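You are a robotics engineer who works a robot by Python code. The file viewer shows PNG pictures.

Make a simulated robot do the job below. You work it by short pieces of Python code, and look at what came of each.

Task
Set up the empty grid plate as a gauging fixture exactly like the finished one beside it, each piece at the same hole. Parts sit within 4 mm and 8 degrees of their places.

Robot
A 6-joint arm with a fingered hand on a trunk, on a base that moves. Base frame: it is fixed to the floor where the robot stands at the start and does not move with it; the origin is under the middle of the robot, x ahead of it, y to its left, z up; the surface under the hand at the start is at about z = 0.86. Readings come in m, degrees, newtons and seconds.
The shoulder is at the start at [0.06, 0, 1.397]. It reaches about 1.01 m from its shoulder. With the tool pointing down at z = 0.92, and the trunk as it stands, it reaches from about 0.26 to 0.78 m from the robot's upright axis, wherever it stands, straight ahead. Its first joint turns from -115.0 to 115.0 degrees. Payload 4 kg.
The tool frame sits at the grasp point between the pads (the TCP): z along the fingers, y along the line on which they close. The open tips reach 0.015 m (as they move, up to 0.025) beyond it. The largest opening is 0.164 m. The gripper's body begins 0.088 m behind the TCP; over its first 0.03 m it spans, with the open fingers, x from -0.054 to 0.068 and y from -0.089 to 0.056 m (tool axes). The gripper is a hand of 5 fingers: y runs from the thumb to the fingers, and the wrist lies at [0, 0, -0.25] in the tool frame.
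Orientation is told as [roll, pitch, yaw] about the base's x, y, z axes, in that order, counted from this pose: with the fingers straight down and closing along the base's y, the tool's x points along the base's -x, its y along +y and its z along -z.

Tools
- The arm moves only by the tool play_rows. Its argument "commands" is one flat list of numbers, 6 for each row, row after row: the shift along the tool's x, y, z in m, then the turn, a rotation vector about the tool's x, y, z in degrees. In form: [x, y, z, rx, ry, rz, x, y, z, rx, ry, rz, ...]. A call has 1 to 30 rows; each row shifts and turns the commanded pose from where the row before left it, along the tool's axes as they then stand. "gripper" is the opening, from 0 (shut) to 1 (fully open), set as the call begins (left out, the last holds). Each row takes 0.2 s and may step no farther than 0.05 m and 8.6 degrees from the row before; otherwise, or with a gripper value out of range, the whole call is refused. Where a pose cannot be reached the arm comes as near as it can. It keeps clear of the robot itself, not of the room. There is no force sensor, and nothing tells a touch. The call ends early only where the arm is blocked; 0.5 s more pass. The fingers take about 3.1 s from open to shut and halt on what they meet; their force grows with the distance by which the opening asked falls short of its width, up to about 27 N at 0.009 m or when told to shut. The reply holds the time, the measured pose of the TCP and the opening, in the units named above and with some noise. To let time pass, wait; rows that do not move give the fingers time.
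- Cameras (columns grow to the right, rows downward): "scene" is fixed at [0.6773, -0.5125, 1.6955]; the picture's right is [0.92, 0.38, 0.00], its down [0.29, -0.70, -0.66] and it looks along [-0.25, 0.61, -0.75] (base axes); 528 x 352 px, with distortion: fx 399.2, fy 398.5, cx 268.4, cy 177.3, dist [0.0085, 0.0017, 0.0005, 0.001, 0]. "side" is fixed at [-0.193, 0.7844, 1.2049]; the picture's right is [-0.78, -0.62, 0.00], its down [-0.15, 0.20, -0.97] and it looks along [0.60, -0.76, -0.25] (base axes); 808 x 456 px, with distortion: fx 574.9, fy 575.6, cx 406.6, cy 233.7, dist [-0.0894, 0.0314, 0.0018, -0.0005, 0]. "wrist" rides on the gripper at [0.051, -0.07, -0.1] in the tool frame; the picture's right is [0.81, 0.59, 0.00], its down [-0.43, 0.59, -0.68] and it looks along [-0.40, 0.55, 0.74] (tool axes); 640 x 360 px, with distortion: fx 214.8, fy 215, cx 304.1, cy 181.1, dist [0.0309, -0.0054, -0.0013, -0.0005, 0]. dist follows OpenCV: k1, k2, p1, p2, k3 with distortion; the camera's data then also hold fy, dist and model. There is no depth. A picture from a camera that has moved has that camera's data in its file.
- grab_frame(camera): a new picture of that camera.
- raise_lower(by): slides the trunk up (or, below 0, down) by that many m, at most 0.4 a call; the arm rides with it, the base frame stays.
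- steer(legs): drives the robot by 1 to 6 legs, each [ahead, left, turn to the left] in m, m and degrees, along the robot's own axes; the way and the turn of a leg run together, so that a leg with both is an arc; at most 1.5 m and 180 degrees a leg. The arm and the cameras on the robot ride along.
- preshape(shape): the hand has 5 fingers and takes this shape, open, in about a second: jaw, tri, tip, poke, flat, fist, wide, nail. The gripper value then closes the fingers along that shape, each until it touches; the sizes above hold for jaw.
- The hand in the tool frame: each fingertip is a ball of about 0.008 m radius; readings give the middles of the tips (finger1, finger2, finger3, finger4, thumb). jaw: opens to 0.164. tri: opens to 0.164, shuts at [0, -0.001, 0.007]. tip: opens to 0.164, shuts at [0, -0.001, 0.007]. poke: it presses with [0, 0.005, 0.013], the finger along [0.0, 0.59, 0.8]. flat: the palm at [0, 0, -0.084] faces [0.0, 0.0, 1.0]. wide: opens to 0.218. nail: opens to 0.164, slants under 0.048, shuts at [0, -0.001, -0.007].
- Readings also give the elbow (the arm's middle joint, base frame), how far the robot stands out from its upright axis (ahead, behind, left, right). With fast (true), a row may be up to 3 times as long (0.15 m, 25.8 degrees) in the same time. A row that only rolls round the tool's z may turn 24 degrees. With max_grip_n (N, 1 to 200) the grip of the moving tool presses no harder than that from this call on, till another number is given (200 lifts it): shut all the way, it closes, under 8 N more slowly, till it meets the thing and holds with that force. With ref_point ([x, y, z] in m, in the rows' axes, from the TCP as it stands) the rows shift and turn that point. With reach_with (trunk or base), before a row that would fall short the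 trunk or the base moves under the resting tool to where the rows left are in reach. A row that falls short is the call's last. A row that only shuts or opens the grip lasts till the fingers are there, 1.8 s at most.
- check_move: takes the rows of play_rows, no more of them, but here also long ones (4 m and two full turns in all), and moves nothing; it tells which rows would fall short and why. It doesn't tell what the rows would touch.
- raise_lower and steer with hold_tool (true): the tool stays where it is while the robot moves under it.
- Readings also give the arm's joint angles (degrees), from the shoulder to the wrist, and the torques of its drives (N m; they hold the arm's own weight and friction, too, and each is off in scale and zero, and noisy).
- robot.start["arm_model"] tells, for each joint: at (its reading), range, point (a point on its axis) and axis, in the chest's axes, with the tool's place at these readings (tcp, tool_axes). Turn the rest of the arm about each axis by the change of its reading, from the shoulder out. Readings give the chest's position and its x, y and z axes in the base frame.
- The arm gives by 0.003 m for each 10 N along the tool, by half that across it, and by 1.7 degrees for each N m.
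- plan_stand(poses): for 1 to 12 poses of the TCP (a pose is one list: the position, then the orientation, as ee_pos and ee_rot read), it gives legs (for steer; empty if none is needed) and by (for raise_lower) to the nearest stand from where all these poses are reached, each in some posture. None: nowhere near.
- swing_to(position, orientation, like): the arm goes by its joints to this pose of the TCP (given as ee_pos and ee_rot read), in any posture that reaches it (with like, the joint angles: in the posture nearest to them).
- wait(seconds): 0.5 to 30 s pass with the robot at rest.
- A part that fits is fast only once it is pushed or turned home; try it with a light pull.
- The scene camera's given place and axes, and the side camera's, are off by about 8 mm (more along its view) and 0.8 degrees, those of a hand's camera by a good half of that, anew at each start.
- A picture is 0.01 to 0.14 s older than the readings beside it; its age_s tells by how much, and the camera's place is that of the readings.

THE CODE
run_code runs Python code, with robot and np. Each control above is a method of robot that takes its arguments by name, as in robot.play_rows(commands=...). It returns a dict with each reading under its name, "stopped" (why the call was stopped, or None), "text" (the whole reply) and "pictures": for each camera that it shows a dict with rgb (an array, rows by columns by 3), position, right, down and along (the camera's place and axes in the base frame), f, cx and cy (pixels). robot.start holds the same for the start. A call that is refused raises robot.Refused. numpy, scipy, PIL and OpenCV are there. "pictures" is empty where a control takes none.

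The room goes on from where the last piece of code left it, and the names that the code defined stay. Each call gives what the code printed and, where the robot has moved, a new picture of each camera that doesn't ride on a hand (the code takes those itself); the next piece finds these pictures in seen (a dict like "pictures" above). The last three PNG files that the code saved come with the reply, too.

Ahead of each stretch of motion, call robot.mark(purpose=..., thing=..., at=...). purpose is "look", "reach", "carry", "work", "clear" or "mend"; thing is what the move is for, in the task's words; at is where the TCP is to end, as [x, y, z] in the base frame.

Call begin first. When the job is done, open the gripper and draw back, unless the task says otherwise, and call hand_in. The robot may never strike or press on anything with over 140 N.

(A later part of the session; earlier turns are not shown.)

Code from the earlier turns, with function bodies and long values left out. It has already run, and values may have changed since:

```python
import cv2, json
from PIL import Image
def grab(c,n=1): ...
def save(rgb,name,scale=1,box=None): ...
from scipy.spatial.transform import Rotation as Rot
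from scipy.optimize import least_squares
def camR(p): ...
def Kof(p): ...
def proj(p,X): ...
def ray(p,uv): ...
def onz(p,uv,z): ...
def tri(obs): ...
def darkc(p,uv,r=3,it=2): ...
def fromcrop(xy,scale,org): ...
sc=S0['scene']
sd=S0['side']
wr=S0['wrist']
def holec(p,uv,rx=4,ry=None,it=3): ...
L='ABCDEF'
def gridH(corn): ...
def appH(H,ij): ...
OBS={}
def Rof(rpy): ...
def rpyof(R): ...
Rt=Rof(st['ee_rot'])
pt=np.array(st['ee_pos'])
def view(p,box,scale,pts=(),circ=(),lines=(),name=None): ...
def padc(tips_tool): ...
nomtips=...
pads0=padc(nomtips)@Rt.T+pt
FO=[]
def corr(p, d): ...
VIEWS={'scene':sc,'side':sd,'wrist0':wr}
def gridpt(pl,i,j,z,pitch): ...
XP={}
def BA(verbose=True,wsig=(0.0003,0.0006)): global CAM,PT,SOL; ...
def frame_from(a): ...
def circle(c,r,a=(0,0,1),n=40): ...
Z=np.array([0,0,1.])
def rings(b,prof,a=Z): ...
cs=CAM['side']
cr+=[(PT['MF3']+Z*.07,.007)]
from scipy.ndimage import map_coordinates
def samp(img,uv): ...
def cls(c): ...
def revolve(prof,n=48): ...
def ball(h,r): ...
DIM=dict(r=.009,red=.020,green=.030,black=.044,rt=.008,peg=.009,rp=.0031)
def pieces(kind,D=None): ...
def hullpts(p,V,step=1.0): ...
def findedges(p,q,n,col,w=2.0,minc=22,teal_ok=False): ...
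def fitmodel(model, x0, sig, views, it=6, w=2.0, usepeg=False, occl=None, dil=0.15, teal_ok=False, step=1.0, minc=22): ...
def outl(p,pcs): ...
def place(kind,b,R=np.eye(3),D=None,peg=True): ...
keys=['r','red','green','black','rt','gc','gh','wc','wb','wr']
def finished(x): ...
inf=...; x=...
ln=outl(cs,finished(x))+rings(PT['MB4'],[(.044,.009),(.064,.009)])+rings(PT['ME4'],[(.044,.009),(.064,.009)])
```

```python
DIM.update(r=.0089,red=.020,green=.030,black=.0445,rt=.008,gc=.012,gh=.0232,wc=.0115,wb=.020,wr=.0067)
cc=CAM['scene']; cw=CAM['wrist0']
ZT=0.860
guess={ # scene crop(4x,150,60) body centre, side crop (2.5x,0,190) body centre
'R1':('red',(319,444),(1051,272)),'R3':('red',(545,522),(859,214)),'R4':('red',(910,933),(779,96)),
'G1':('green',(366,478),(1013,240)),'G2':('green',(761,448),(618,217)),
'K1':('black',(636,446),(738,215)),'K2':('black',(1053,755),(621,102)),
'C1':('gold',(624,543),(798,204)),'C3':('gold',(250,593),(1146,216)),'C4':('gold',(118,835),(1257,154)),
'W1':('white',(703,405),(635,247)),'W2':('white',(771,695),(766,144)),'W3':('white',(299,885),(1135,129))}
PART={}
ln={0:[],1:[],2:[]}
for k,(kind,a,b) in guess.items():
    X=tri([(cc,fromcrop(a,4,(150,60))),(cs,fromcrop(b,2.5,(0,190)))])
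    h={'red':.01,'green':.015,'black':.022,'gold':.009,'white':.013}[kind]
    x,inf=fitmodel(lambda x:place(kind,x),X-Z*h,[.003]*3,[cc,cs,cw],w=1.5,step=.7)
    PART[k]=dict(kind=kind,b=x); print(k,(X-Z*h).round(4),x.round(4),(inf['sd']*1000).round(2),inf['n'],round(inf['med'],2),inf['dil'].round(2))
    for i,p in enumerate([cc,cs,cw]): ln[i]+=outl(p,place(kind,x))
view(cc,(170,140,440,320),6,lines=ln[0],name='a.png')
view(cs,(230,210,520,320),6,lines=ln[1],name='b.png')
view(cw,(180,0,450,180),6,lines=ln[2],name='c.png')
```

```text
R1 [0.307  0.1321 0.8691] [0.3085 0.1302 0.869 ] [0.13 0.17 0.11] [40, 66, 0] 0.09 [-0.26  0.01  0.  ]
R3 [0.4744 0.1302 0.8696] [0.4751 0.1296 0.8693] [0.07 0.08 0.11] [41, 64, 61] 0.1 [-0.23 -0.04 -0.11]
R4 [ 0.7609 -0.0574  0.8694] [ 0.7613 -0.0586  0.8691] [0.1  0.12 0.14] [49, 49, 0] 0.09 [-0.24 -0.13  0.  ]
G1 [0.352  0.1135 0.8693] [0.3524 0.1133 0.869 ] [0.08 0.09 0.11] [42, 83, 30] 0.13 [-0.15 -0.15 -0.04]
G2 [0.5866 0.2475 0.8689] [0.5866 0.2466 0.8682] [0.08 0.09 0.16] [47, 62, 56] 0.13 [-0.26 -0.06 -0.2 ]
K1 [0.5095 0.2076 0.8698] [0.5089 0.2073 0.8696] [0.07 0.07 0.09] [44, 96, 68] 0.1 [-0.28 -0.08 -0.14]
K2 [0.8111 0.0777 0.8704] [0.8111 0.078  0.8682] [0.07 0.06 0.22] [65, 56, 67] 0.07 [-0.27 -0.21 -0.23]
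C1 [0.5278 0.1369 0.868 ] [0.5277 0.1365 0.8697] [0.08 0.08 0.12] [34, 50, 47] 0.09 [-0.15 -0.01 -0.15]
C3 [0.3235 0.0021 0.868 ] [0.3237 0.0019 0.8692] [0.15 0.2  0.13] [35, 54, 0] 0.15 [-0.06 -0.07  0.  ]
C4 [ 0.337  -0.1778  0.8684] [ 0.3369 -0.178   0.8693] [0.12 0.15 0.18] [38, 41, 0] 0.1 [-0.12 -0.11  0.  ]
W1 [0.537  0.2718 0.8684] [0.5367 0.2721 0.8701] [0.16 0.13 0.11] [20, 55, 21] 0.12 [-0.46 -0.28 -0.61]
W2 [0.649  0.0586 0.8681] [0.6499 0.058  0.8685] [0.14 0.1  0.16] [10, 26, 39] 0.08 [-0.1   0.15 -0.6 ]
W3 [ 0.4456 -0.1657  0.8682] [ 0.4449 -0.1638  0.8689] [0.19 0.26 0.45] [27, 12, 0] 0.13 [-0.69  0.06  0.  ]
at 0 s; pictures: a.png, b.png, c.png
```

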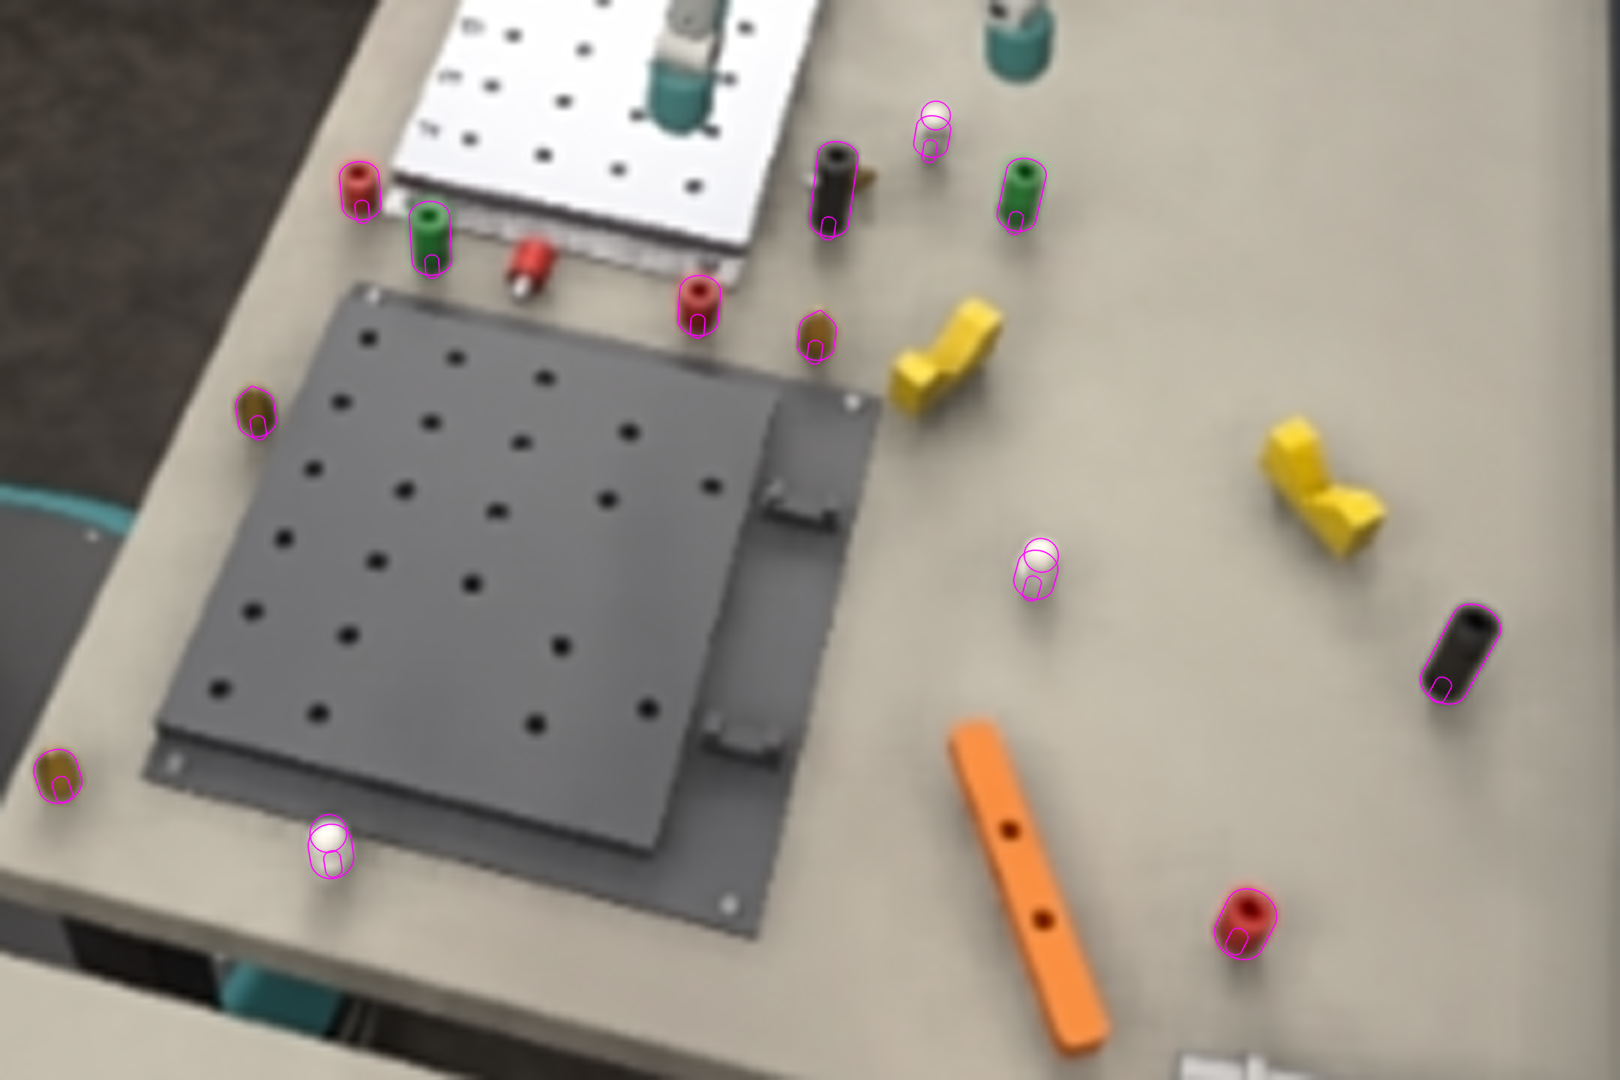

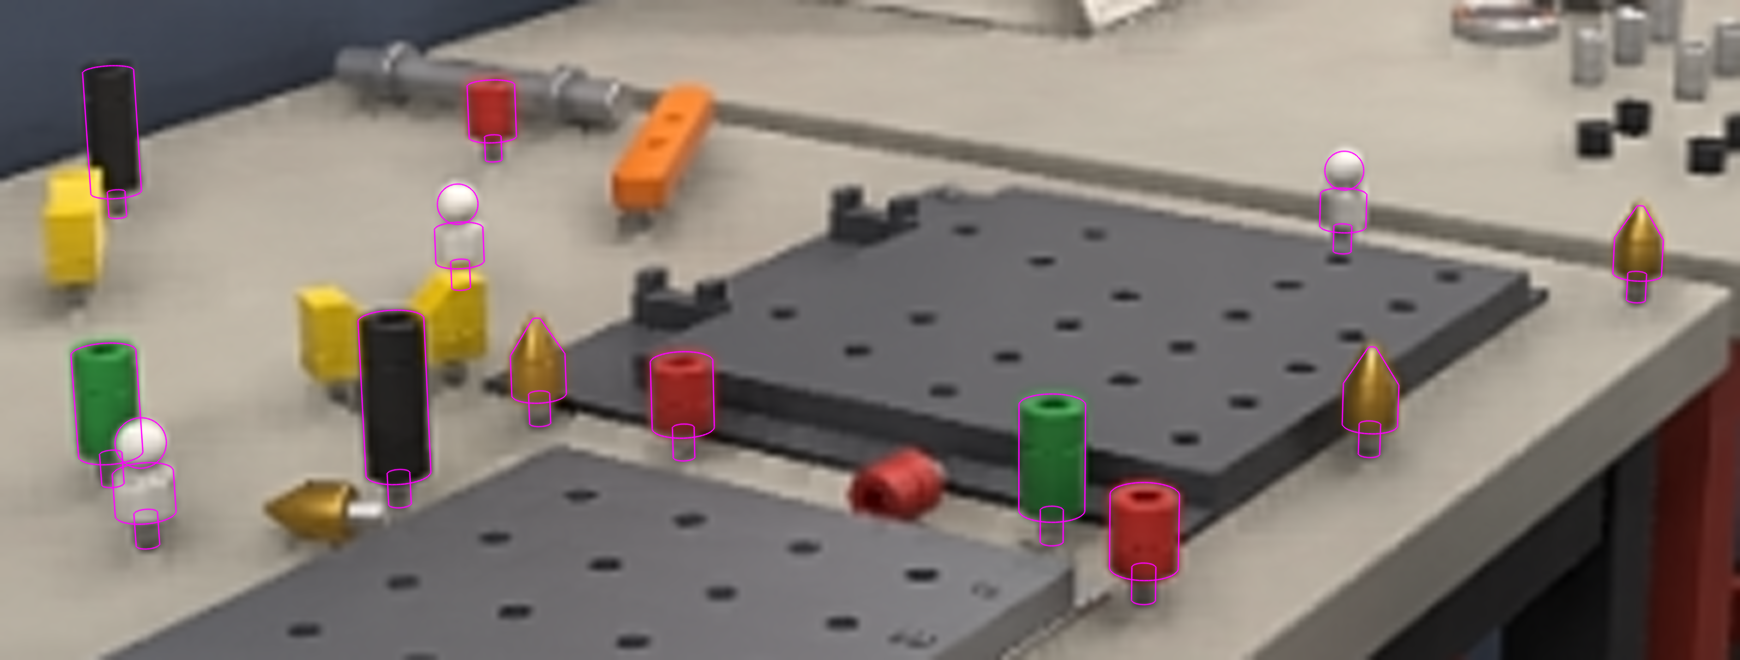

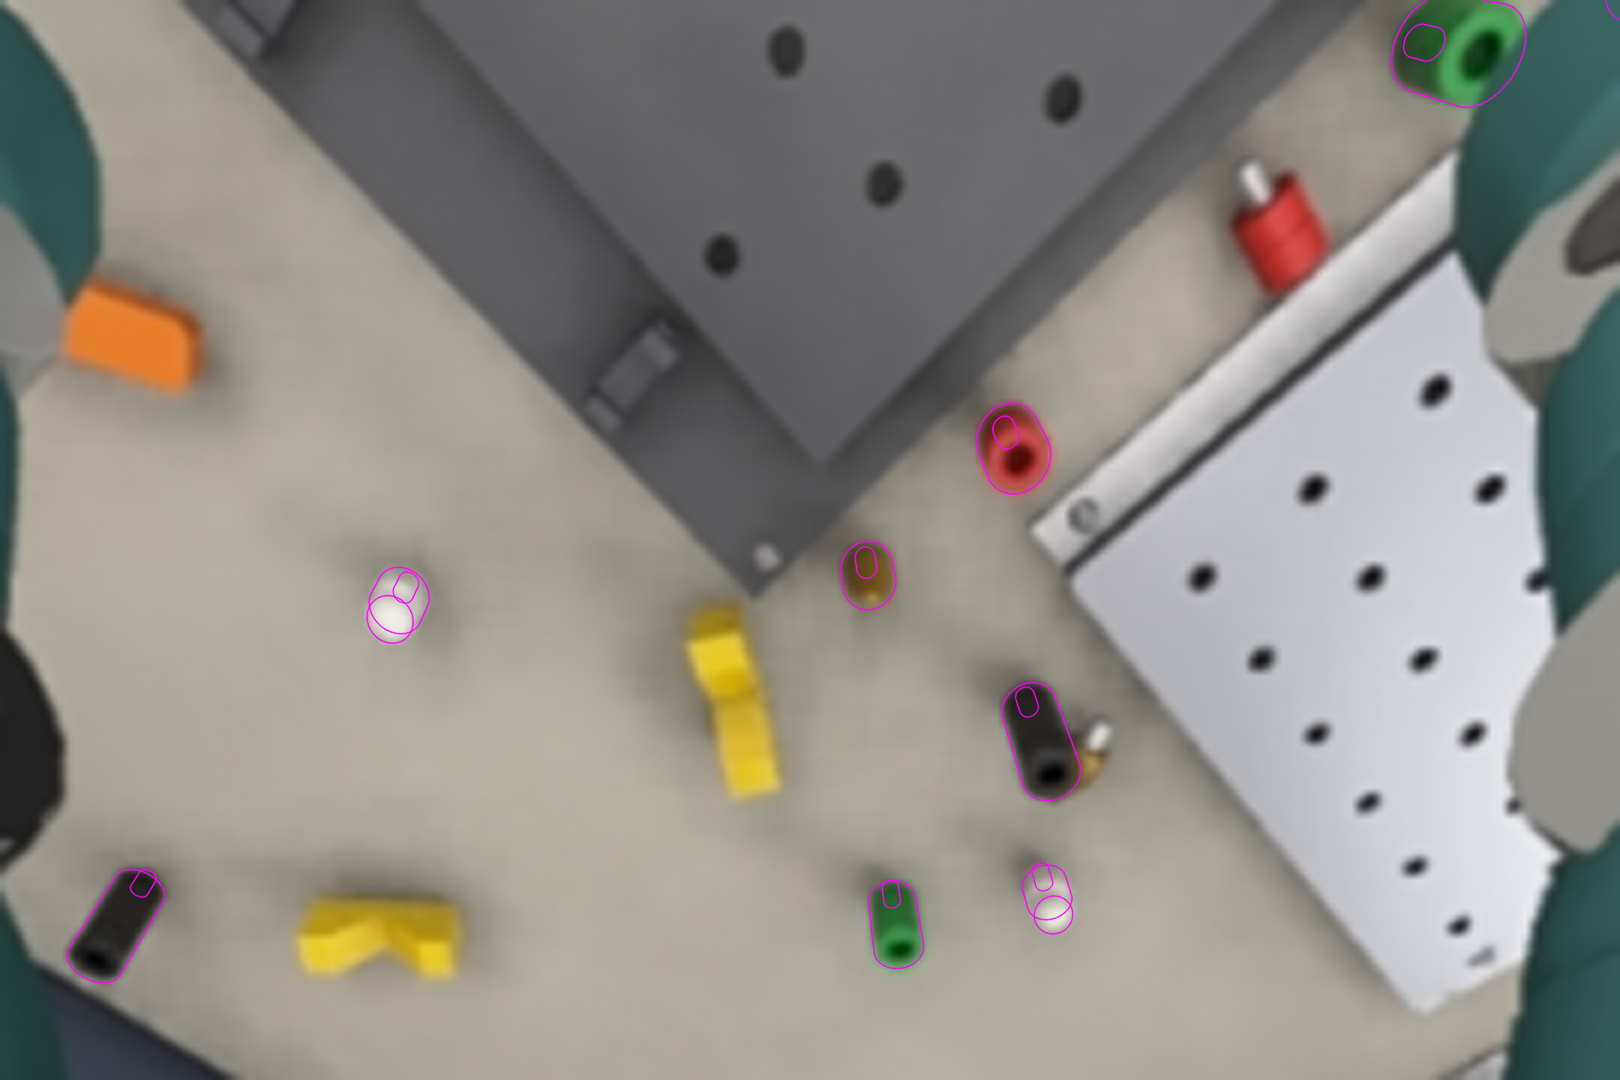

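```python
def Rax(az,el=0):  # part frame whose z points to azimuth az, elevation el
    a=np.array([np.cos(az)*np.cos(el),np.sin(az)*np.cos(el),np.sin(el)]); e,f,a=frame_from(a); return np.c_[e,f,a]
def Rz(a): return Rot.from_euler('z',a).as_matrix()
def box(x0,x1,y0,y1,z0,z1): return np.array([[x,y,z] for x in(x0,x1) for y in(y0,y1) for z in(z0,z1)],float)
ly={'R2':('red',(433,497),(949,250),1.45),'G3':('green',(385,219),(849,475),np.pi-0.2),'C2':('gold',(645,438),(708,263),0.3)}
ln={0:[],1:[],2:[]}
for k,(kind,a,b,az) in ly.items():
    X=onz(cs,fromcrop(b,2.5,(0,190)),0.8685)[0]; h={'red':.01,'green':.015,'gold':.009}[kind]
    b0=X-h*Rax(az)[:,2]
    m=lambda x:place(kind,x[:3],Rax(x[3],x[4]))
    x,inf=fitmodel(m,np.r_[b0,az,0],[.006,.006,.001,.5,.02],[cc,cs,cw],w=1.5,step=.7,it=9)
    PART[k]=dict(kind=kind,b=x[:3],az=x[3],lying=True); print(k,x[:3].round(4),np.degrees(x[3:]).round(1),(inf['sd']*1000).round(2),inf['n'],round(inf['med'],2))
    for i,p in enumerate([cc,cs,cw]): ln[i]+=outl(p,m(x))
VB=dict(L=.027,T=.008,H=.025,f=.019,n=.009)
def vblock(b,R,D=None):
    D=D or VB; o=[]
    for s in(1,-1):
        prof=[(0,0),(s*D['L'],0),(s*D['L'],D['H']),(s*D['f'],D['H']),(0,D['n'])]
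        o.append(('yellow',np.array([[x,y,z] for x,z in prof for y in(-D['T'],D['T'])])@R.T+b))
    for s in(1,-1): o.append(('steel',(revolve([(-DIM['peg'],DIM['rp']),(0,DIM['rp'])])+[s*.018,0,0])@R.T+b))
    return o
def g2(a,z): return onz(cc,fromcrop(a,6,(170,170)),z)[0]
v1=[g2((912,182),.893),g2((982,133),.893)]; v2=[g2((1295,253),.893),g2((1365,330),.893)]
def vm(x):
    D=dict(zip(['L','T','H','f','n'],x[6:])); 
    return vblock(np.r_[x[0:2],.869],Rz(x[2]),D)+vblock(np.r_[x[3:5],.869],Rz(x[5]),D)+vblock((PT['MD1']+PT['MD2'])/2,Rz(SOL[23]),D)
x0=np.r_[(v1[0]+v1[1])[:2]/2,np.arctan2(*(v1[1]-v1[0])[1::-1]),(v2[0]+v2[1])[:2]/2,np.arctan2(*(v2[1]-v2[0])[1::-1]),list(VB.values())]
def occ(p,q,X):
    m=np.zeros(len(q),bool)
    if p is cs: m|=(q[:,1]>380)&(q[:,0]<160)&(q[:,0]>128)&(q[:,1]<422); m|=(q[:,1]<300)&(q[:,0]>288)&(q[:,0]<303)
    return m
x,inf=fitmodel(vm,x0,[.004,.004,.2]*2+[.003]*5,[cc,cs,cw],w=1.5,step=.7,it=9,occl=occ); print(x.round(4),inf['n'],inf['med'],inf['dil'])
VB=dict(zip(['L','T','H','f','n'],x[6:])); PART['V1']=dict(kind='v',b=np.r_[x[0:2],.869],az=x[2]); PART['V2']=dict(kind='v',b=np.r_[x[3:5],.869],az=x[5])
for i,p in enumerate([cc,cs,cw]): ln[i]+=outl(p,vm(x))
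def hcat(ims):
    h=max(i.shape[0] for i in ims); return np.hstack([np.pad(i,((0,h-i.shape[0]),(0,4),(0,0))) for i in ims])
def vcat(ims):
    w=max(i.shape[1] for i in ims); return np.vstack([np.pad(i,((0,4),(0,w-i.shape[1]),(0,0))) for i in ims])
Image.fromarray(vcat([view(cs,(230,225,400,310),9,lines=ln[1]),hcat([view(cs,(110,380,190,440),9,lines=ln[1]),view(cs,(310,355,370,400),12,lines=ln[1])])])).save('a.png')
view(cc,(230,100,410,245),8,lines=ln[0],name='b.png')
view(cw,(220,10,420,175),7,lines=ln[2],name='c.png')
```

```text
R2 [0.3961 0.1196 0.8688] [96.7 -2.6] [ 0.11  0.13  0.17  9.86 20.72] [29, 49, 73] 0.16
G3 [0.2563 0.3739 0.8671] [178.7   4.6] [ 0.24  0.27  0.21 11.7   8.82] [37, 113, 0] 0.09
C2 [0.4987 0.2353 0.8684] [21.3 -3.6] [ 0.2   0.28  0.2  26.89 16.46] [15, 53, 29] 0.15
[ 0.5834  0.1435  1.183   0.746   0.1414 -0.6807  0.0272  0.008   0.0243
  0.0163  0.008 ] [172, 269, 211] 0.10805034172505494 [-0.13646715 -0.15099197 -0.16876417]
at 0 s; pictures: a.png, b.png, c.png
```

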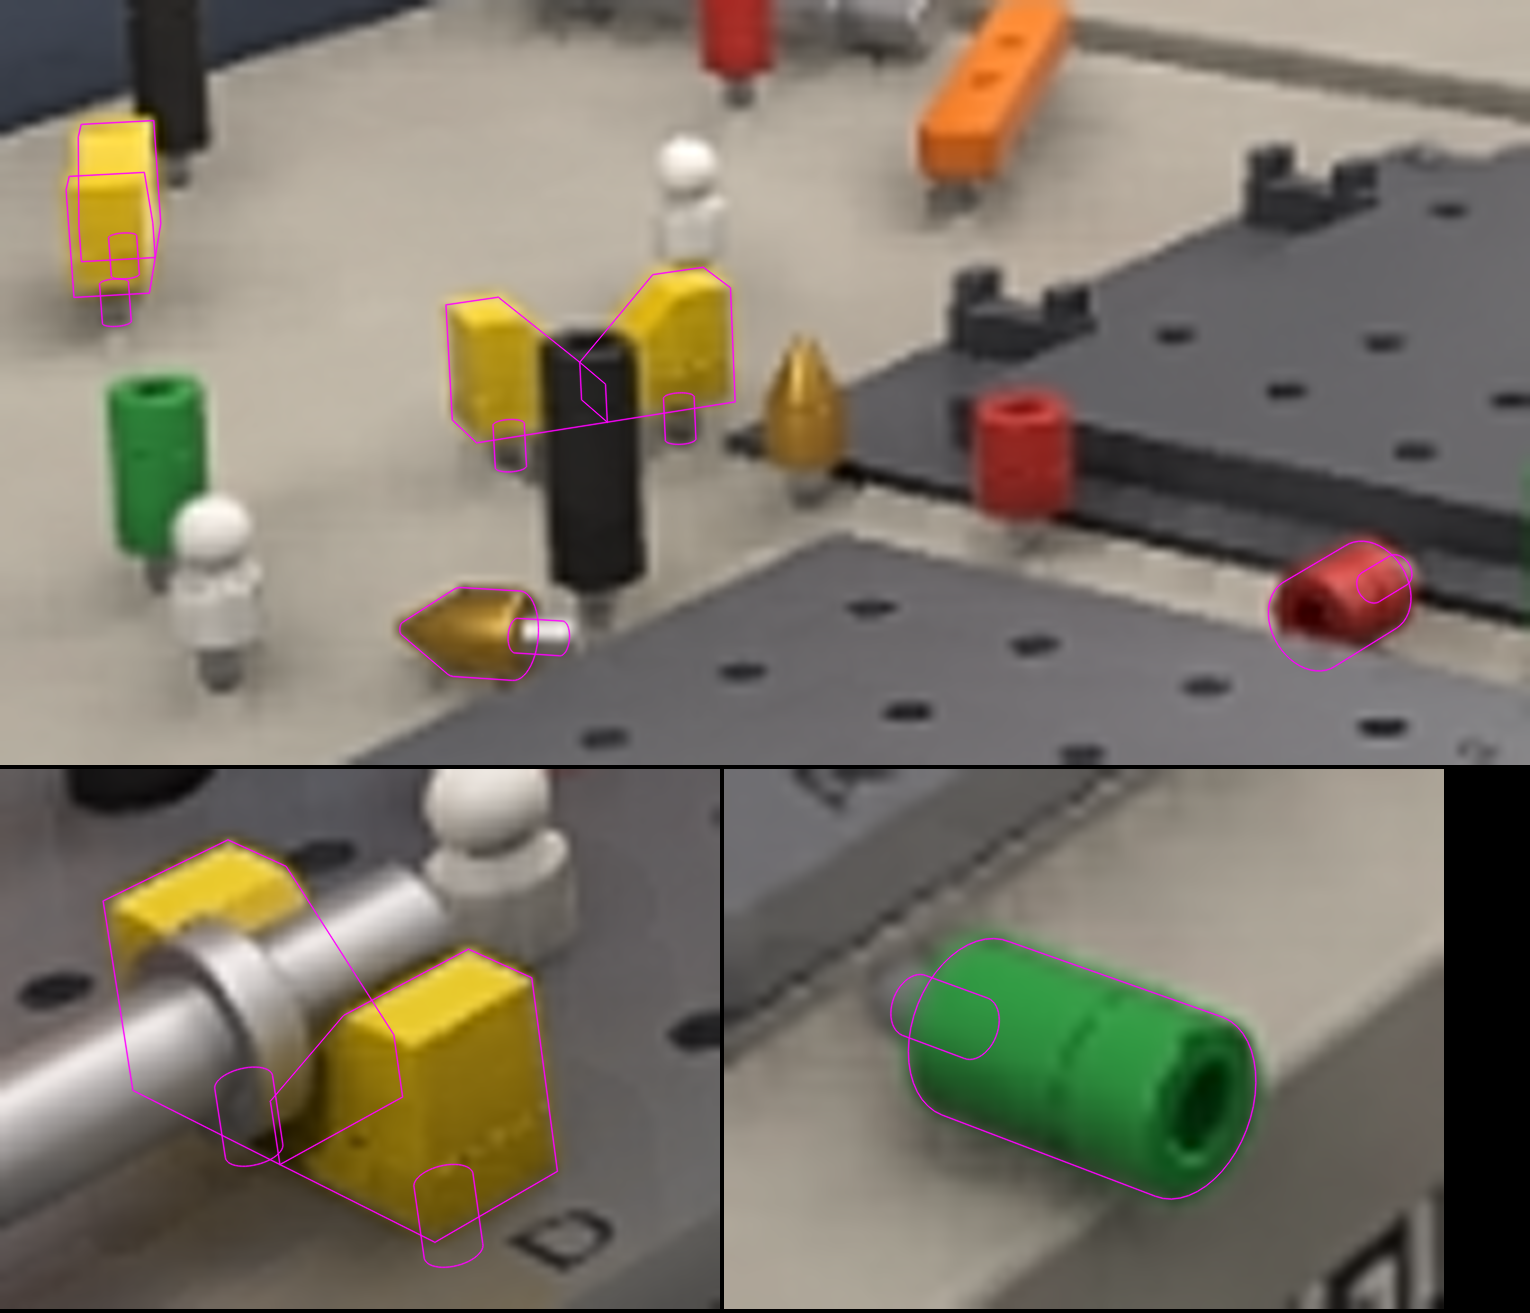

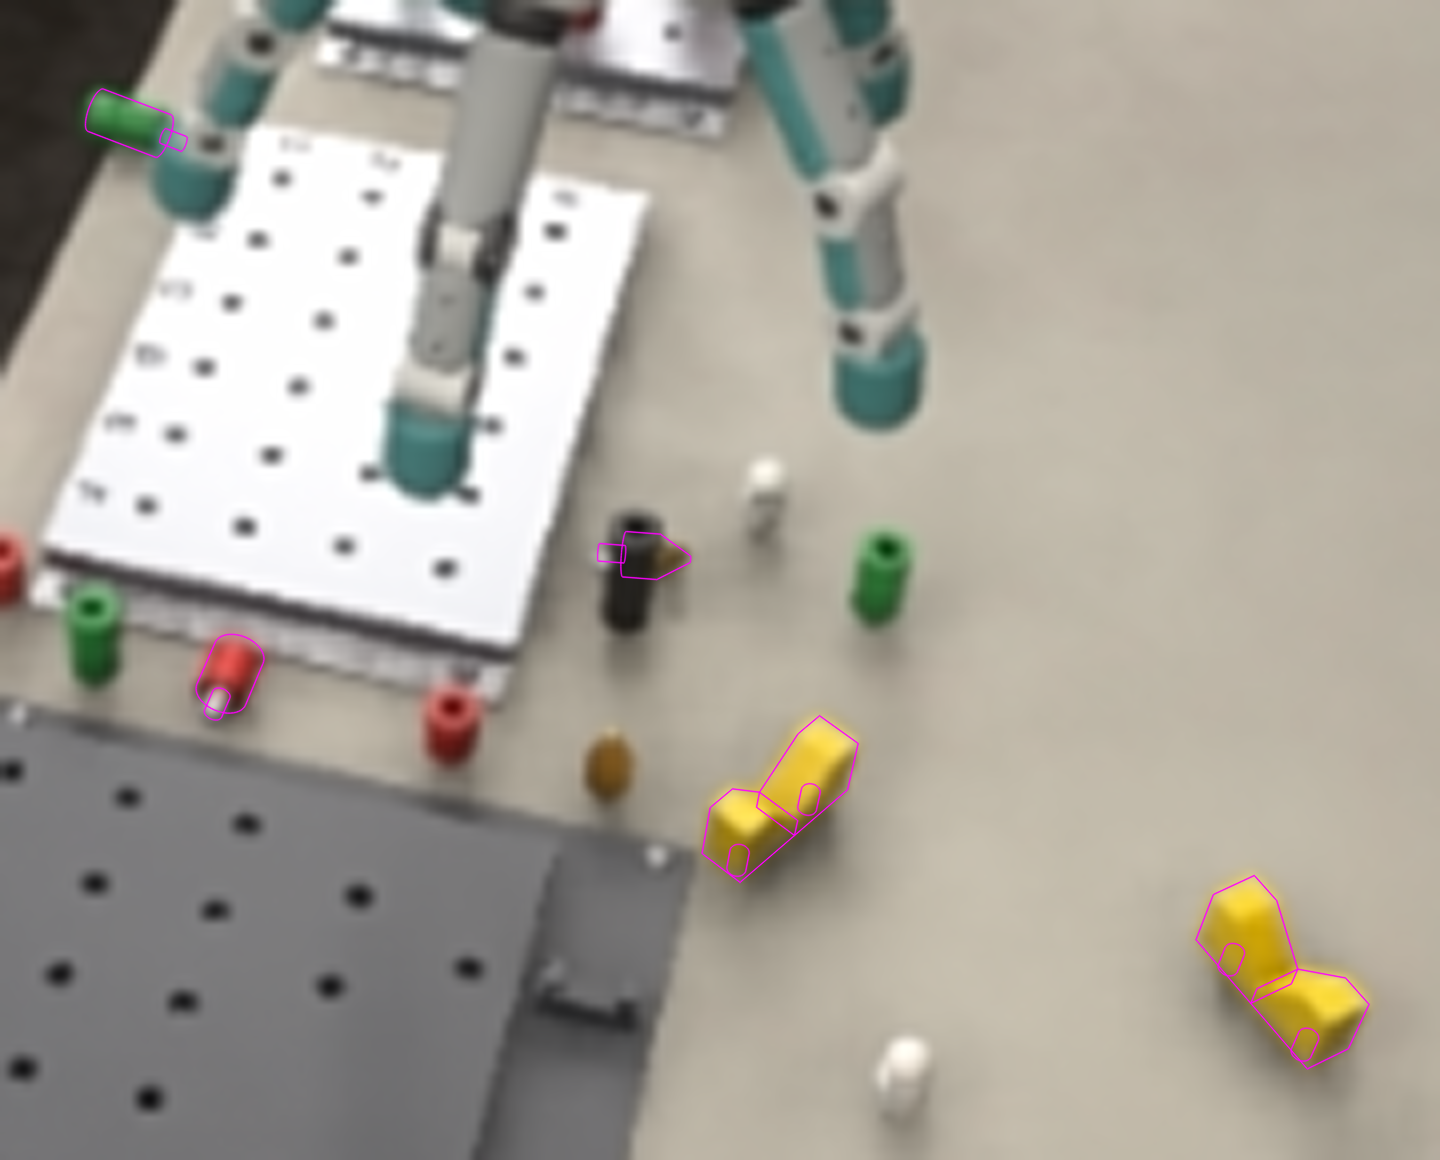

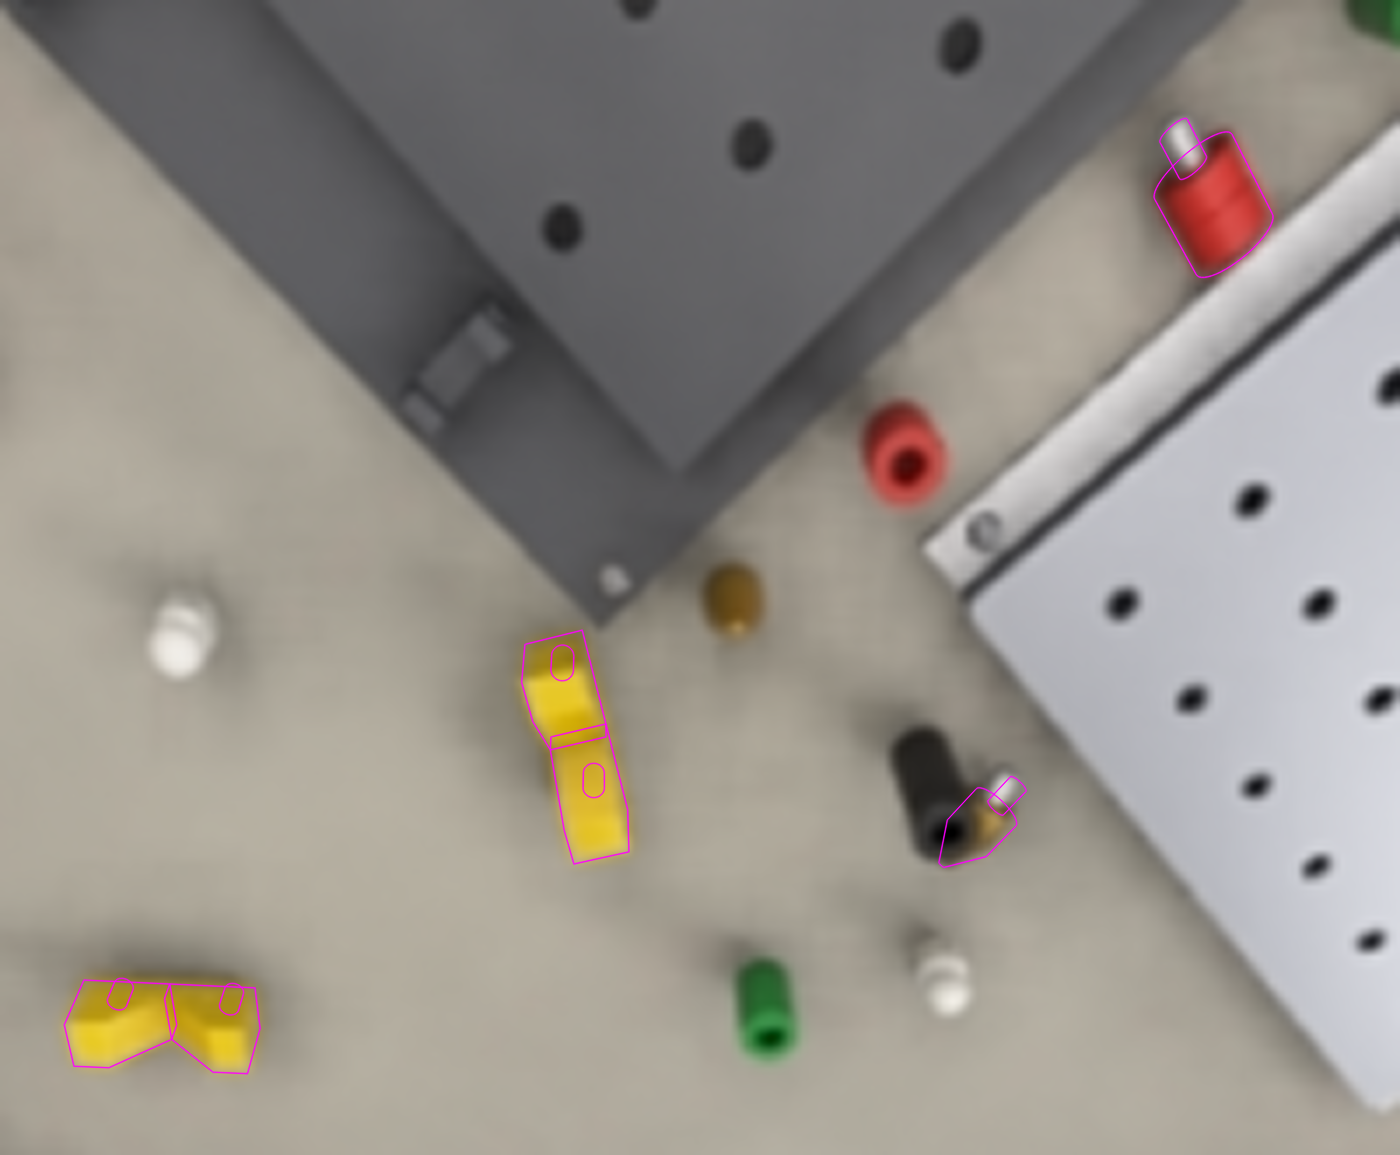

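```python
BR=dict(L=.063,W=.009,H=.012)
def bar(b,R,D=None):
    D=D or BR; c=.002
    pr=[(s*D['L'],t*(D['W']-c)) for s in(1,-1) for t in(1,-1)]+[(s*(D['L']-c),t*D['W']) for s in(1,-1) for t in(1,-1)]
    o=[('orange',np.array([[x,y,z] for x,y in pr for z in(0,D['H'])])@R.T+b)]
    for s in(1,-1): o.append(('steel',(revolve([(-DIM['peg'],DIM['rp']),(0,DIM['rp'])])+[s*.054,0,0])@R.T+b))
    return o
h1,h2=g2((1010,650),.881),g2((1043,739),.881); print(h1,h2,np.linalg.norm(h1-h2))
def bm(x):
    D=dict(zip('LWH',x[3:6])); return bar(np.r_[x[:2],.869],Rz(x[2]),D)+bar((PT['MB4']+PT['ME4'])/2+Z*x[6],Rz(SOL[23]+np.pi/2),D)
x,inf=fitmodel(bm,np.r_[(h1+h2)[:2]/2,np.arctan2(*(h1-h2)[1::-1]),.063,.009,.012,.0645],[.003,.003,.1,.003,.002,.002,.002],[cc,cs],w=1.5,it=9); print(x.round(4),inf['n'],inf['med'])
BR=dict(zip('LWH',x[3:6])); PART['BAR']=dict(kind='bar',b=np.r_[x[:2],.869],az=x[2]); lb=bm(x)
SH=dict(L=.066,r=.008,c=.0405,t=.0025,R=.0115)
def shaft(c,R,D=None):
    D=D or SH
    return [('any',revolve([(-D['L'],D['r']),(D['L'],D['r'])])@R.T+c)]+[('any',revolve([(s*D['c']-D['t'],D['R']),(s*D['c']+D['t'],D['R'])])@R.T+c) for s in(1,-1)]
e1,e2,c1,c2=[g2(a,.8715) for a in[(1180,893),(1570,965),(1255,905),(1498,950)]]
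print(e1,e2,np.linalg.norm(e1-e2),c1,c2,np.linalg.norm(c1-c2))
az=np.arctan2(*(e2-e1)[1::-1])
def sm(x):
    D=dict(zip(['L','r','c','t','R'],x[3:8])); return shaft(np.r_[x[:2],.8595+D['R']],Rax(x[2]),D)
x,inf=fitmodel(sm,np.r_[(c1+c2)[:2]/2,az,list(SH.values())],[.003,.003,.05,.003,.001,.003,.001,.002],[cc,cs],w=1.5,it=9); print(x.round(4),inf['n'],inf['med'])
SH=dict(zip(['L','r','c','t','R'],x[3:8])); PART['SHAFT']=dict(kind='shaft',b=np.r_[x[:2],.8595+SH['R']],az=x[2])
msh=shaft((PT['MA1']+PT['MD2'])/2+Z*(.008+SH['r']*1.414),Rax(SOL[23]+np.pi/2))
al=lb+sm(x)+msh
Image.fromarray(vcat([hcat([view(cc,(315,250,440,345),7,lines=outl(cc,al)),view(cs,(280,210,360,255),9,lines=outl(cs,al))]),view(cs,(0,300,200,456),5.5,lines=outl(cs,al))])).save('a.png')
def topmap(p,z,x0=.15,x1=.95,y0=-.25,y1=.75,s=.0007):
    ys=np.arange(y1,y0,-s); xs=np.arange(x1,x0,-s); Yg,Xg=np.meshgrid(ys,xs)
    uv=proj(p,np.c_[Xg.ravel(),Yg.ravel(),np.full(Xg.size,z)]).reshape(*Xg.shape,2).astype(np.float32)
    im=np.clip(cv2.remap(np.asarray(p['rgb'],np.float32),uv[...,0],uv[...,1],cv2.INTER_CUBIC),0,255).astype(np.uint8)
    T=lambda X:(int(round((y1-X[1])/s)),int(round((x1-X[0])/s)))
    return im,T
im,T=topmap(cc,.8595)
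for k,v in PART.items():
    cv2.circle(im,T(v['b']),12,(255,0,255),1); cv2.putText(im,k,tuple(np.add(T(v['b']),(10,22))),0,.6,(0,0,255),2)
for k,v in PT.items(): cv2.circle(im,T(v),3,(0,160,255),1)
for v in np.arange(.2,.95,.1): cv2.putText(im,'%.1f'%v,T((v,.75)),0,.5,(255,255,0),1)
for v in np.arange(-.2,.75,.1): cv2.putText(im,'%.1f'%v,T((.16,v)),0,.5,(255,255,0),1)
Image.fromarray(im).save('b.png')
```

```text
[ 0.67295824 -0.05828316  0.881     ] [ 0.69391178 -0.08715479  0.881     ] 0.035673818814822934
[ 0.6841 -0.0721  2.2001  0.0637  0.0083  0.013   0.0647] [131, 287] 0.052803008263223594
[ 0.75380438 -0.11818857  0.8715    ] [ 0.88246704 -0.08895617  0.8715    ] 0.13194170422467696 [ 0.77879213 -0.11184744  0.8715    ] [ 0.85899561 -0.09368288  0.8715    ] 0.08223471658165618
[ 0.8187 -0.0994  0.2234  0.0651  0.0044  0.0412  0.002   0.0073] [126, 60] 0.05503001912160671
at 0 s; pictures: a.png, b.png
```

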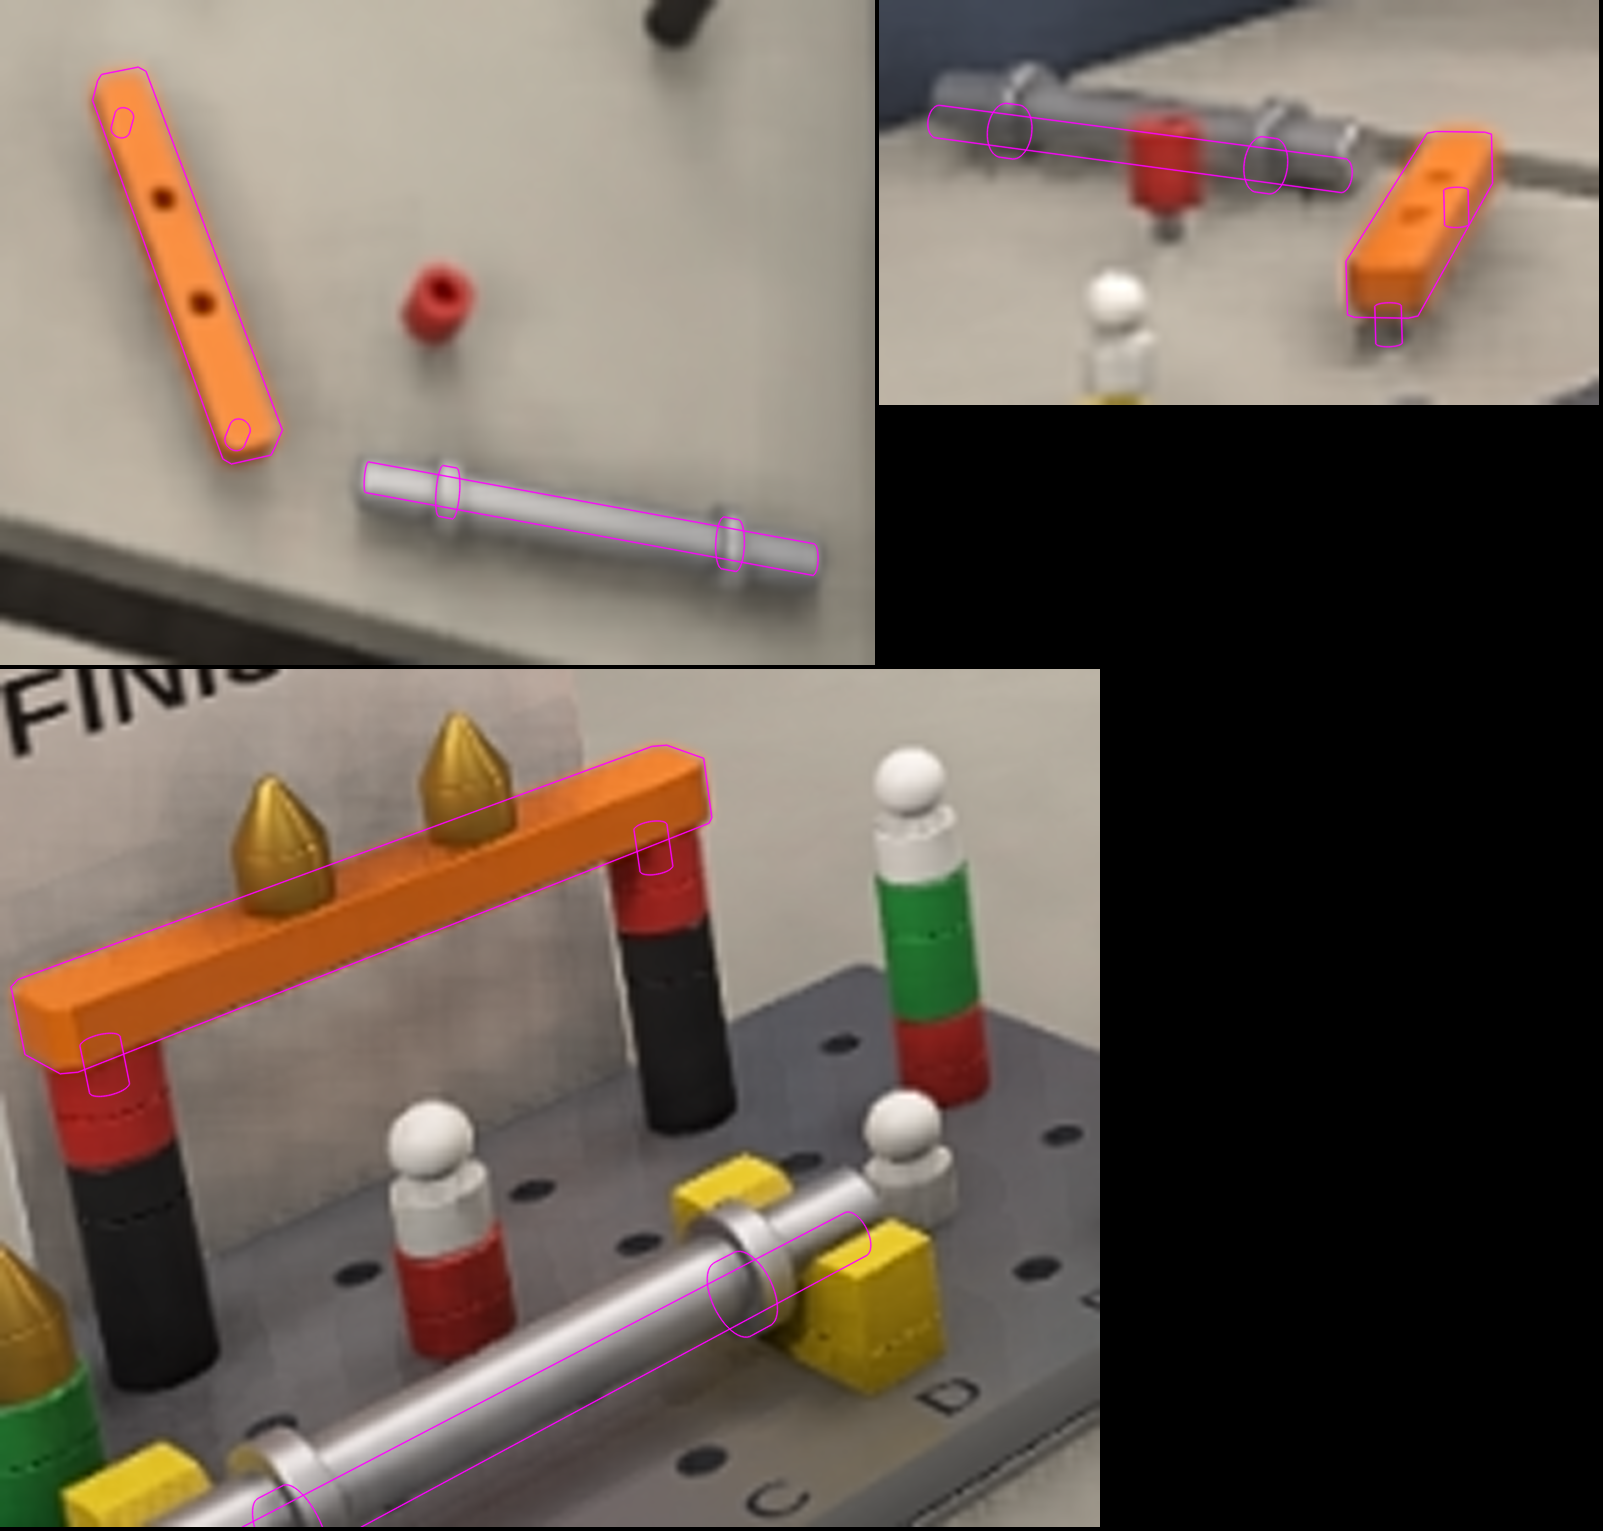

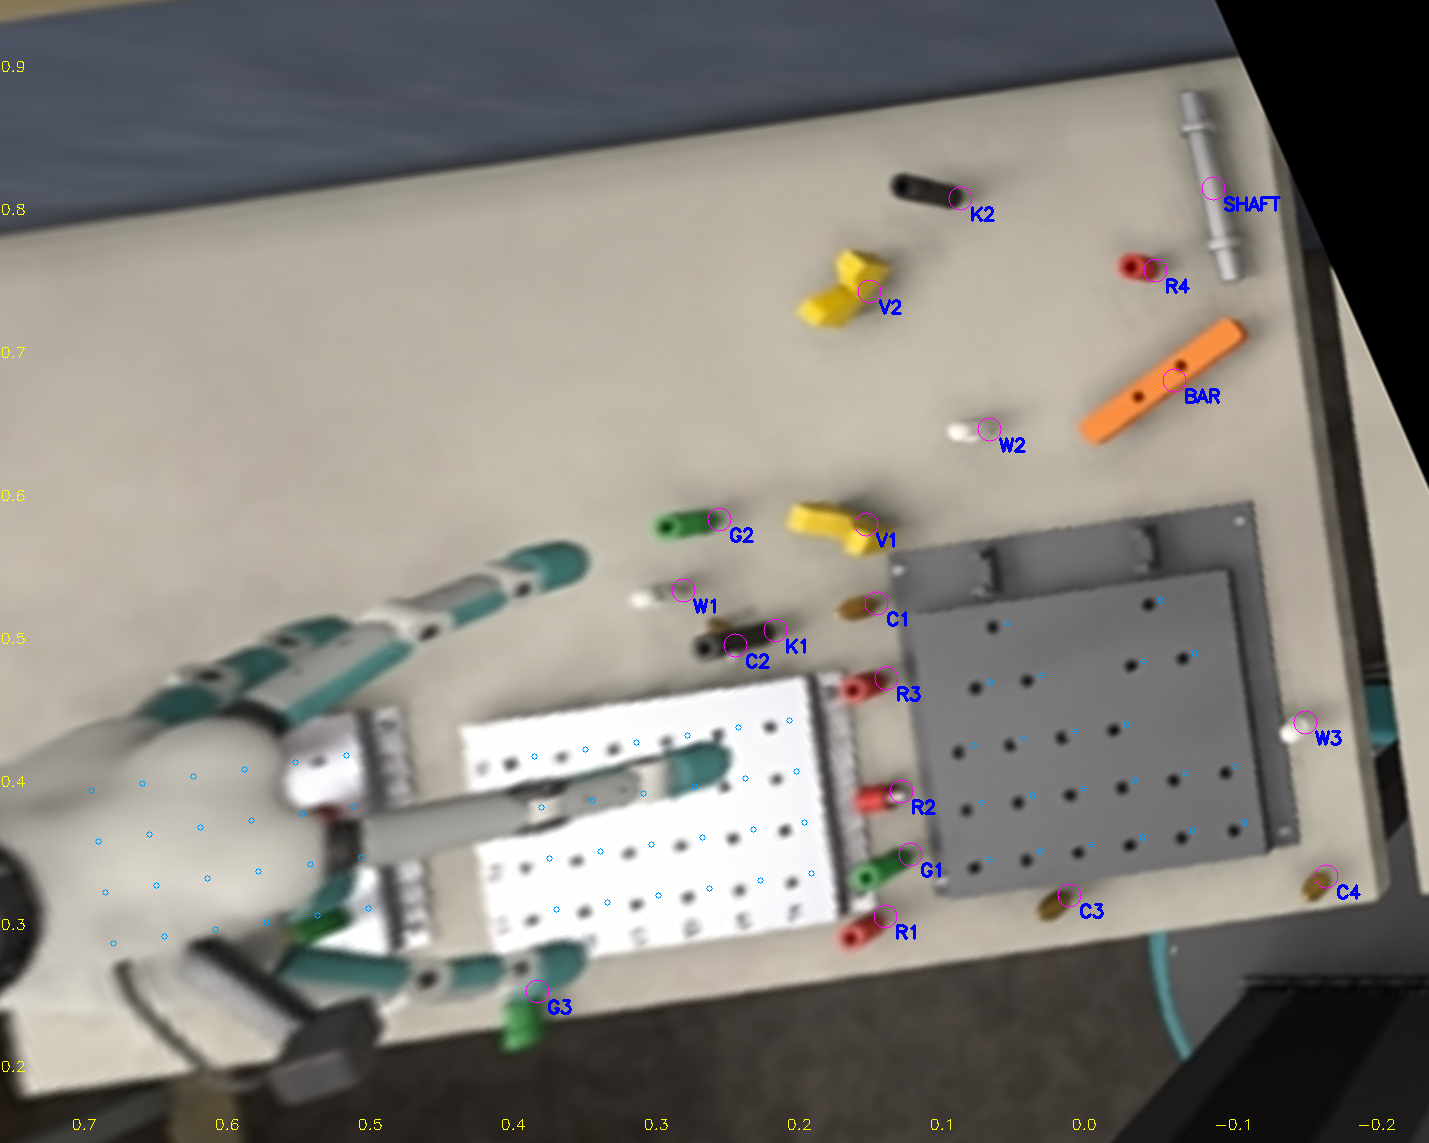

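```python
def toplate(X,pl=None):
    pl=SOL[18:21] if pl is None else pl
    return (np.asarray(X)[...,:2]-pl[:2])@Rz(pl[2])[:2,:2]
ZP=SOL[24]
for a in [(770,352),(640,805),(163,708)]: print('plate top',toplate(onz(cc,fromcrop(a,8,(215,80)),ZP)[0]).round(4))
for a in [(150,762),(622,862)]: print('flange',toplate(onz(cc,fromcrop(a,8,(215,80)),.862)[0]).round(4))
for a in [(537,362),(775,443),(1021,284),(803,237)]: print('plate top side',toplate(onz(cs,fromcrop(a,2.5,(0,190)),ZP)[0]).round(4))
for a in [(158,542),(654,666),(779,212),(352,112)]: print('tray top',toplate(g2(a,SOL[26])).round(4))
for a in [(141,597),(757,757),(881,220),(355,101)]: print('tray base',toplate(g2(a,.862)).round(4))
for a in [(0,680),(297,0),(700,870),(1612,50),(1616,1000)]: print('bench',toplate(g2(a,.8595)).round(4))
for k,v in PART.items(): print(k,toplate(v['b']).round(4))
AM=robot.start['arm_model']
JI=[0,1,3,4,5,6]
def fk(q,chest=None,head=0):
    chest=np.array(robot.start['chest position']) if chest is None else np.asarray(chest)
    R=np.eye(3); t=np.zeros(3); pts=[]
    for n,j in enumerate(JI):
        a=np.array(AM['axis'][j]); a/=np.linalg.norm(a); p=np.array(AM['point'][j]); pts.append(R@p+t)
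        Rj=Rot.from_rotvec(a*np.radians(q[n]-AM['at'][j])).as_matrix()
        t=t+R@(p-Rj@p); R=R@Rj
    C=Rz(head)@np.array(robot.start['chest axes']).T
    return C@(R@np.array(AM['tcp'])+t)+chest, C@R@np.array(AM['tool_axes']).T, np.array(pts)@C.T+chest
QL=np.array([AM['range'][j] for j in JI]); Q0=np.array([AM['at'][j] for j in JI])
def ik(p,R,q0=None,chest=None,head=0):
    def res(q):
        a,b,_=fk(q,chest,head); return np.r_[(a-p)*1000,Rot.from_matrix(b@R.T).as_rotvec()*200]
    q0=Q0 if q0 is None else q0
    s=least_squares(res,np.clip(q0,QL[:,0]+.1,QL[:,1]-.1),bounds=(QL[:,0],QL[:,1])); return s.x,np.linalg.norm(s.fun)
print(fk(Q0)[0])
for base in [(0,0,1.3955),(0.05,0.0,1.3955),(0.05,0.0,1.30),(0.04,0.0,1.28),(0.06,0.0,1.33)]:
    print(base)
    for k in ['K2','SHAFT','R4','C3','R1']:
        q,e=ik(np.r_[PART[k]['b'][:2],.89],Rof([0,0,0]),chest=base); print('  ',k,q.round(0),round(e,1))
print(robot.plan_stand(poses=[list(np.r_[PART[k]['b'][:2],.89,0,0,0]) for k in ['K2','SHAFT','R4','C3','R1','C4','G3']]))
view(cs,(380,150,808,456),3.3,name='a.png'); view(cc,(0,80,260,352),5,name='b.png')
```

```text
plate top [0.0845 0.1216]
plate top [ 0.0866 -0.1175]
plate top [-0.0824 -0.1191]
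flange [-0.0833 -0.133 ]
flange [ 0.0846 -0.1325]
plate top side [0.0831 0.1155]
plate top side [-0.0838  0.1184]
plate top side [-0.0822 -0.1167]
plate top side [ 0.0837 -0.1135]
tray top [-0.0795 -0.415 ]
tray top [ 0.1165 -0.4141]
tray top [ 0.1169 -0.1954]
tray top [-0.0771 -0.1923]
tray base [-0.081  -0.4326]
tray base [ 0.1605 -0.4328]
tray base [ 0.1594 -0.1781]
tray base [-0.082  -0.1762]
bench [-0.1196 -0.4774]
bench [-0.1288 -0.1232]
bench [ 0.15   -0.4784]
bench [0.4683 0.0132]
bench [ 0.4645 -0.4383]
R1 [-0.0917 -0.1375]
R3 [ 0.0732 -0.1617]
R4 [ 0.3299 -0.3885]
G1 [-0.0506 -0.1604]
G2 [ 0.2002 -0.0617]
K1 [ 0.1177 -0.0896]
K2 [ 0.3985 -0.2604]
C1 [ 0.1263 -0.1623]
C3 [-0.0947 -0.2667]
C4 [-0.1071 -0.4466]
W1 [ 0.1544 -0.0294]
W2 [ 0.2361 -0.2573]
W3 [ 0.0018 -0.4479]
R2 [-0.0064 -0.1604]
G3 [-0.1088  0.1111]
C2 [ 0.1116 -0.0604]
V1 [ 0.1824 -0.1632]
V2 [ 0.3431 -0.1884]
BAR [ 0.2515 -0.391 ]
SHAFT [ 0.3809 -0.4371]
[0.51341881 0.06146207 1.17846733]
(0, 0, 1.3955)
   K2 [ -6. 103.  12.   0.  60. -84.] 24.9
   SHAFT [  7. 103.  12.   0.  59. -97.] 30.9
   R4 [  5.  93.  31.   0.  56. -95.] 0.0
   C3 [ -1.  59. 134.   0. -14. -89.] 0.0
   R1 [-28.  59. 132.   0. -11. -62.] 0.0
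(0.05, 0.0, 1.3955)
   K2 [ -6.  94.  29.   0.  56. -84.] 0.0
   SHAFT [  8. 103.  12.   0.  65. -98.] 0.3
   R4 [  5.  81.  57.   0.  42. -95.] 0.0
   C3 [ -1.  61. 140.   0. -22. -89.] 0.0
   R1 [-33.  60. 137.   0. -18. -57.] 0.0
(0.05, 0.0, 1.3)
   K2 [ -6.  78.  47.   0.  55. -84.] 0.0
   SHAFT [  8.  80.  42.   0.  58. -98.] 0.0
   R4 [  5.  68.  67.   0.  45. -95.] 0.0
   C3 [ -1.  42. 147.   0.  -5. -89.] 17.5
   R1 [-33.  40. 147.   0.  -6. -57.] 3.8
(0.04, 0.0, 1.28)
   K2 [ -6.  77.  44.   0.  58. -84.] 0.0
   SHAFT [  8.  80.  39.   0.  61. -98.] 0.0
   R4 [  5.  67.  65.   0.  48. -95.] 0.0
   C3 [ -1.  37. 147.   7.   0. -97.] 19.0
   R1 [-32.  36. 147.   0.  -2. -58.] 6.0
(0.06, 0.0, 1.33)
   K2 [ -7.  79.  48.   0.  52. -83.] 0.0
   SHAFT [  8.  82.  43.   0.  55. -98.] 0.0
   R4 [  5.  70.  68.   0.  42. -95.] 0.0
   C3 [ -1.  48. 147.   0. -13. -89.] 10.0
   R1 [-35.  47. 146.   0. -13. -55.] 0.0
{'stopped': None, 'text': 'legs: None\nby: None', 'legs': None, 'by': None, 'pictures': {}}
at 0 s; pictures: scene, side, a.png, b.png
```

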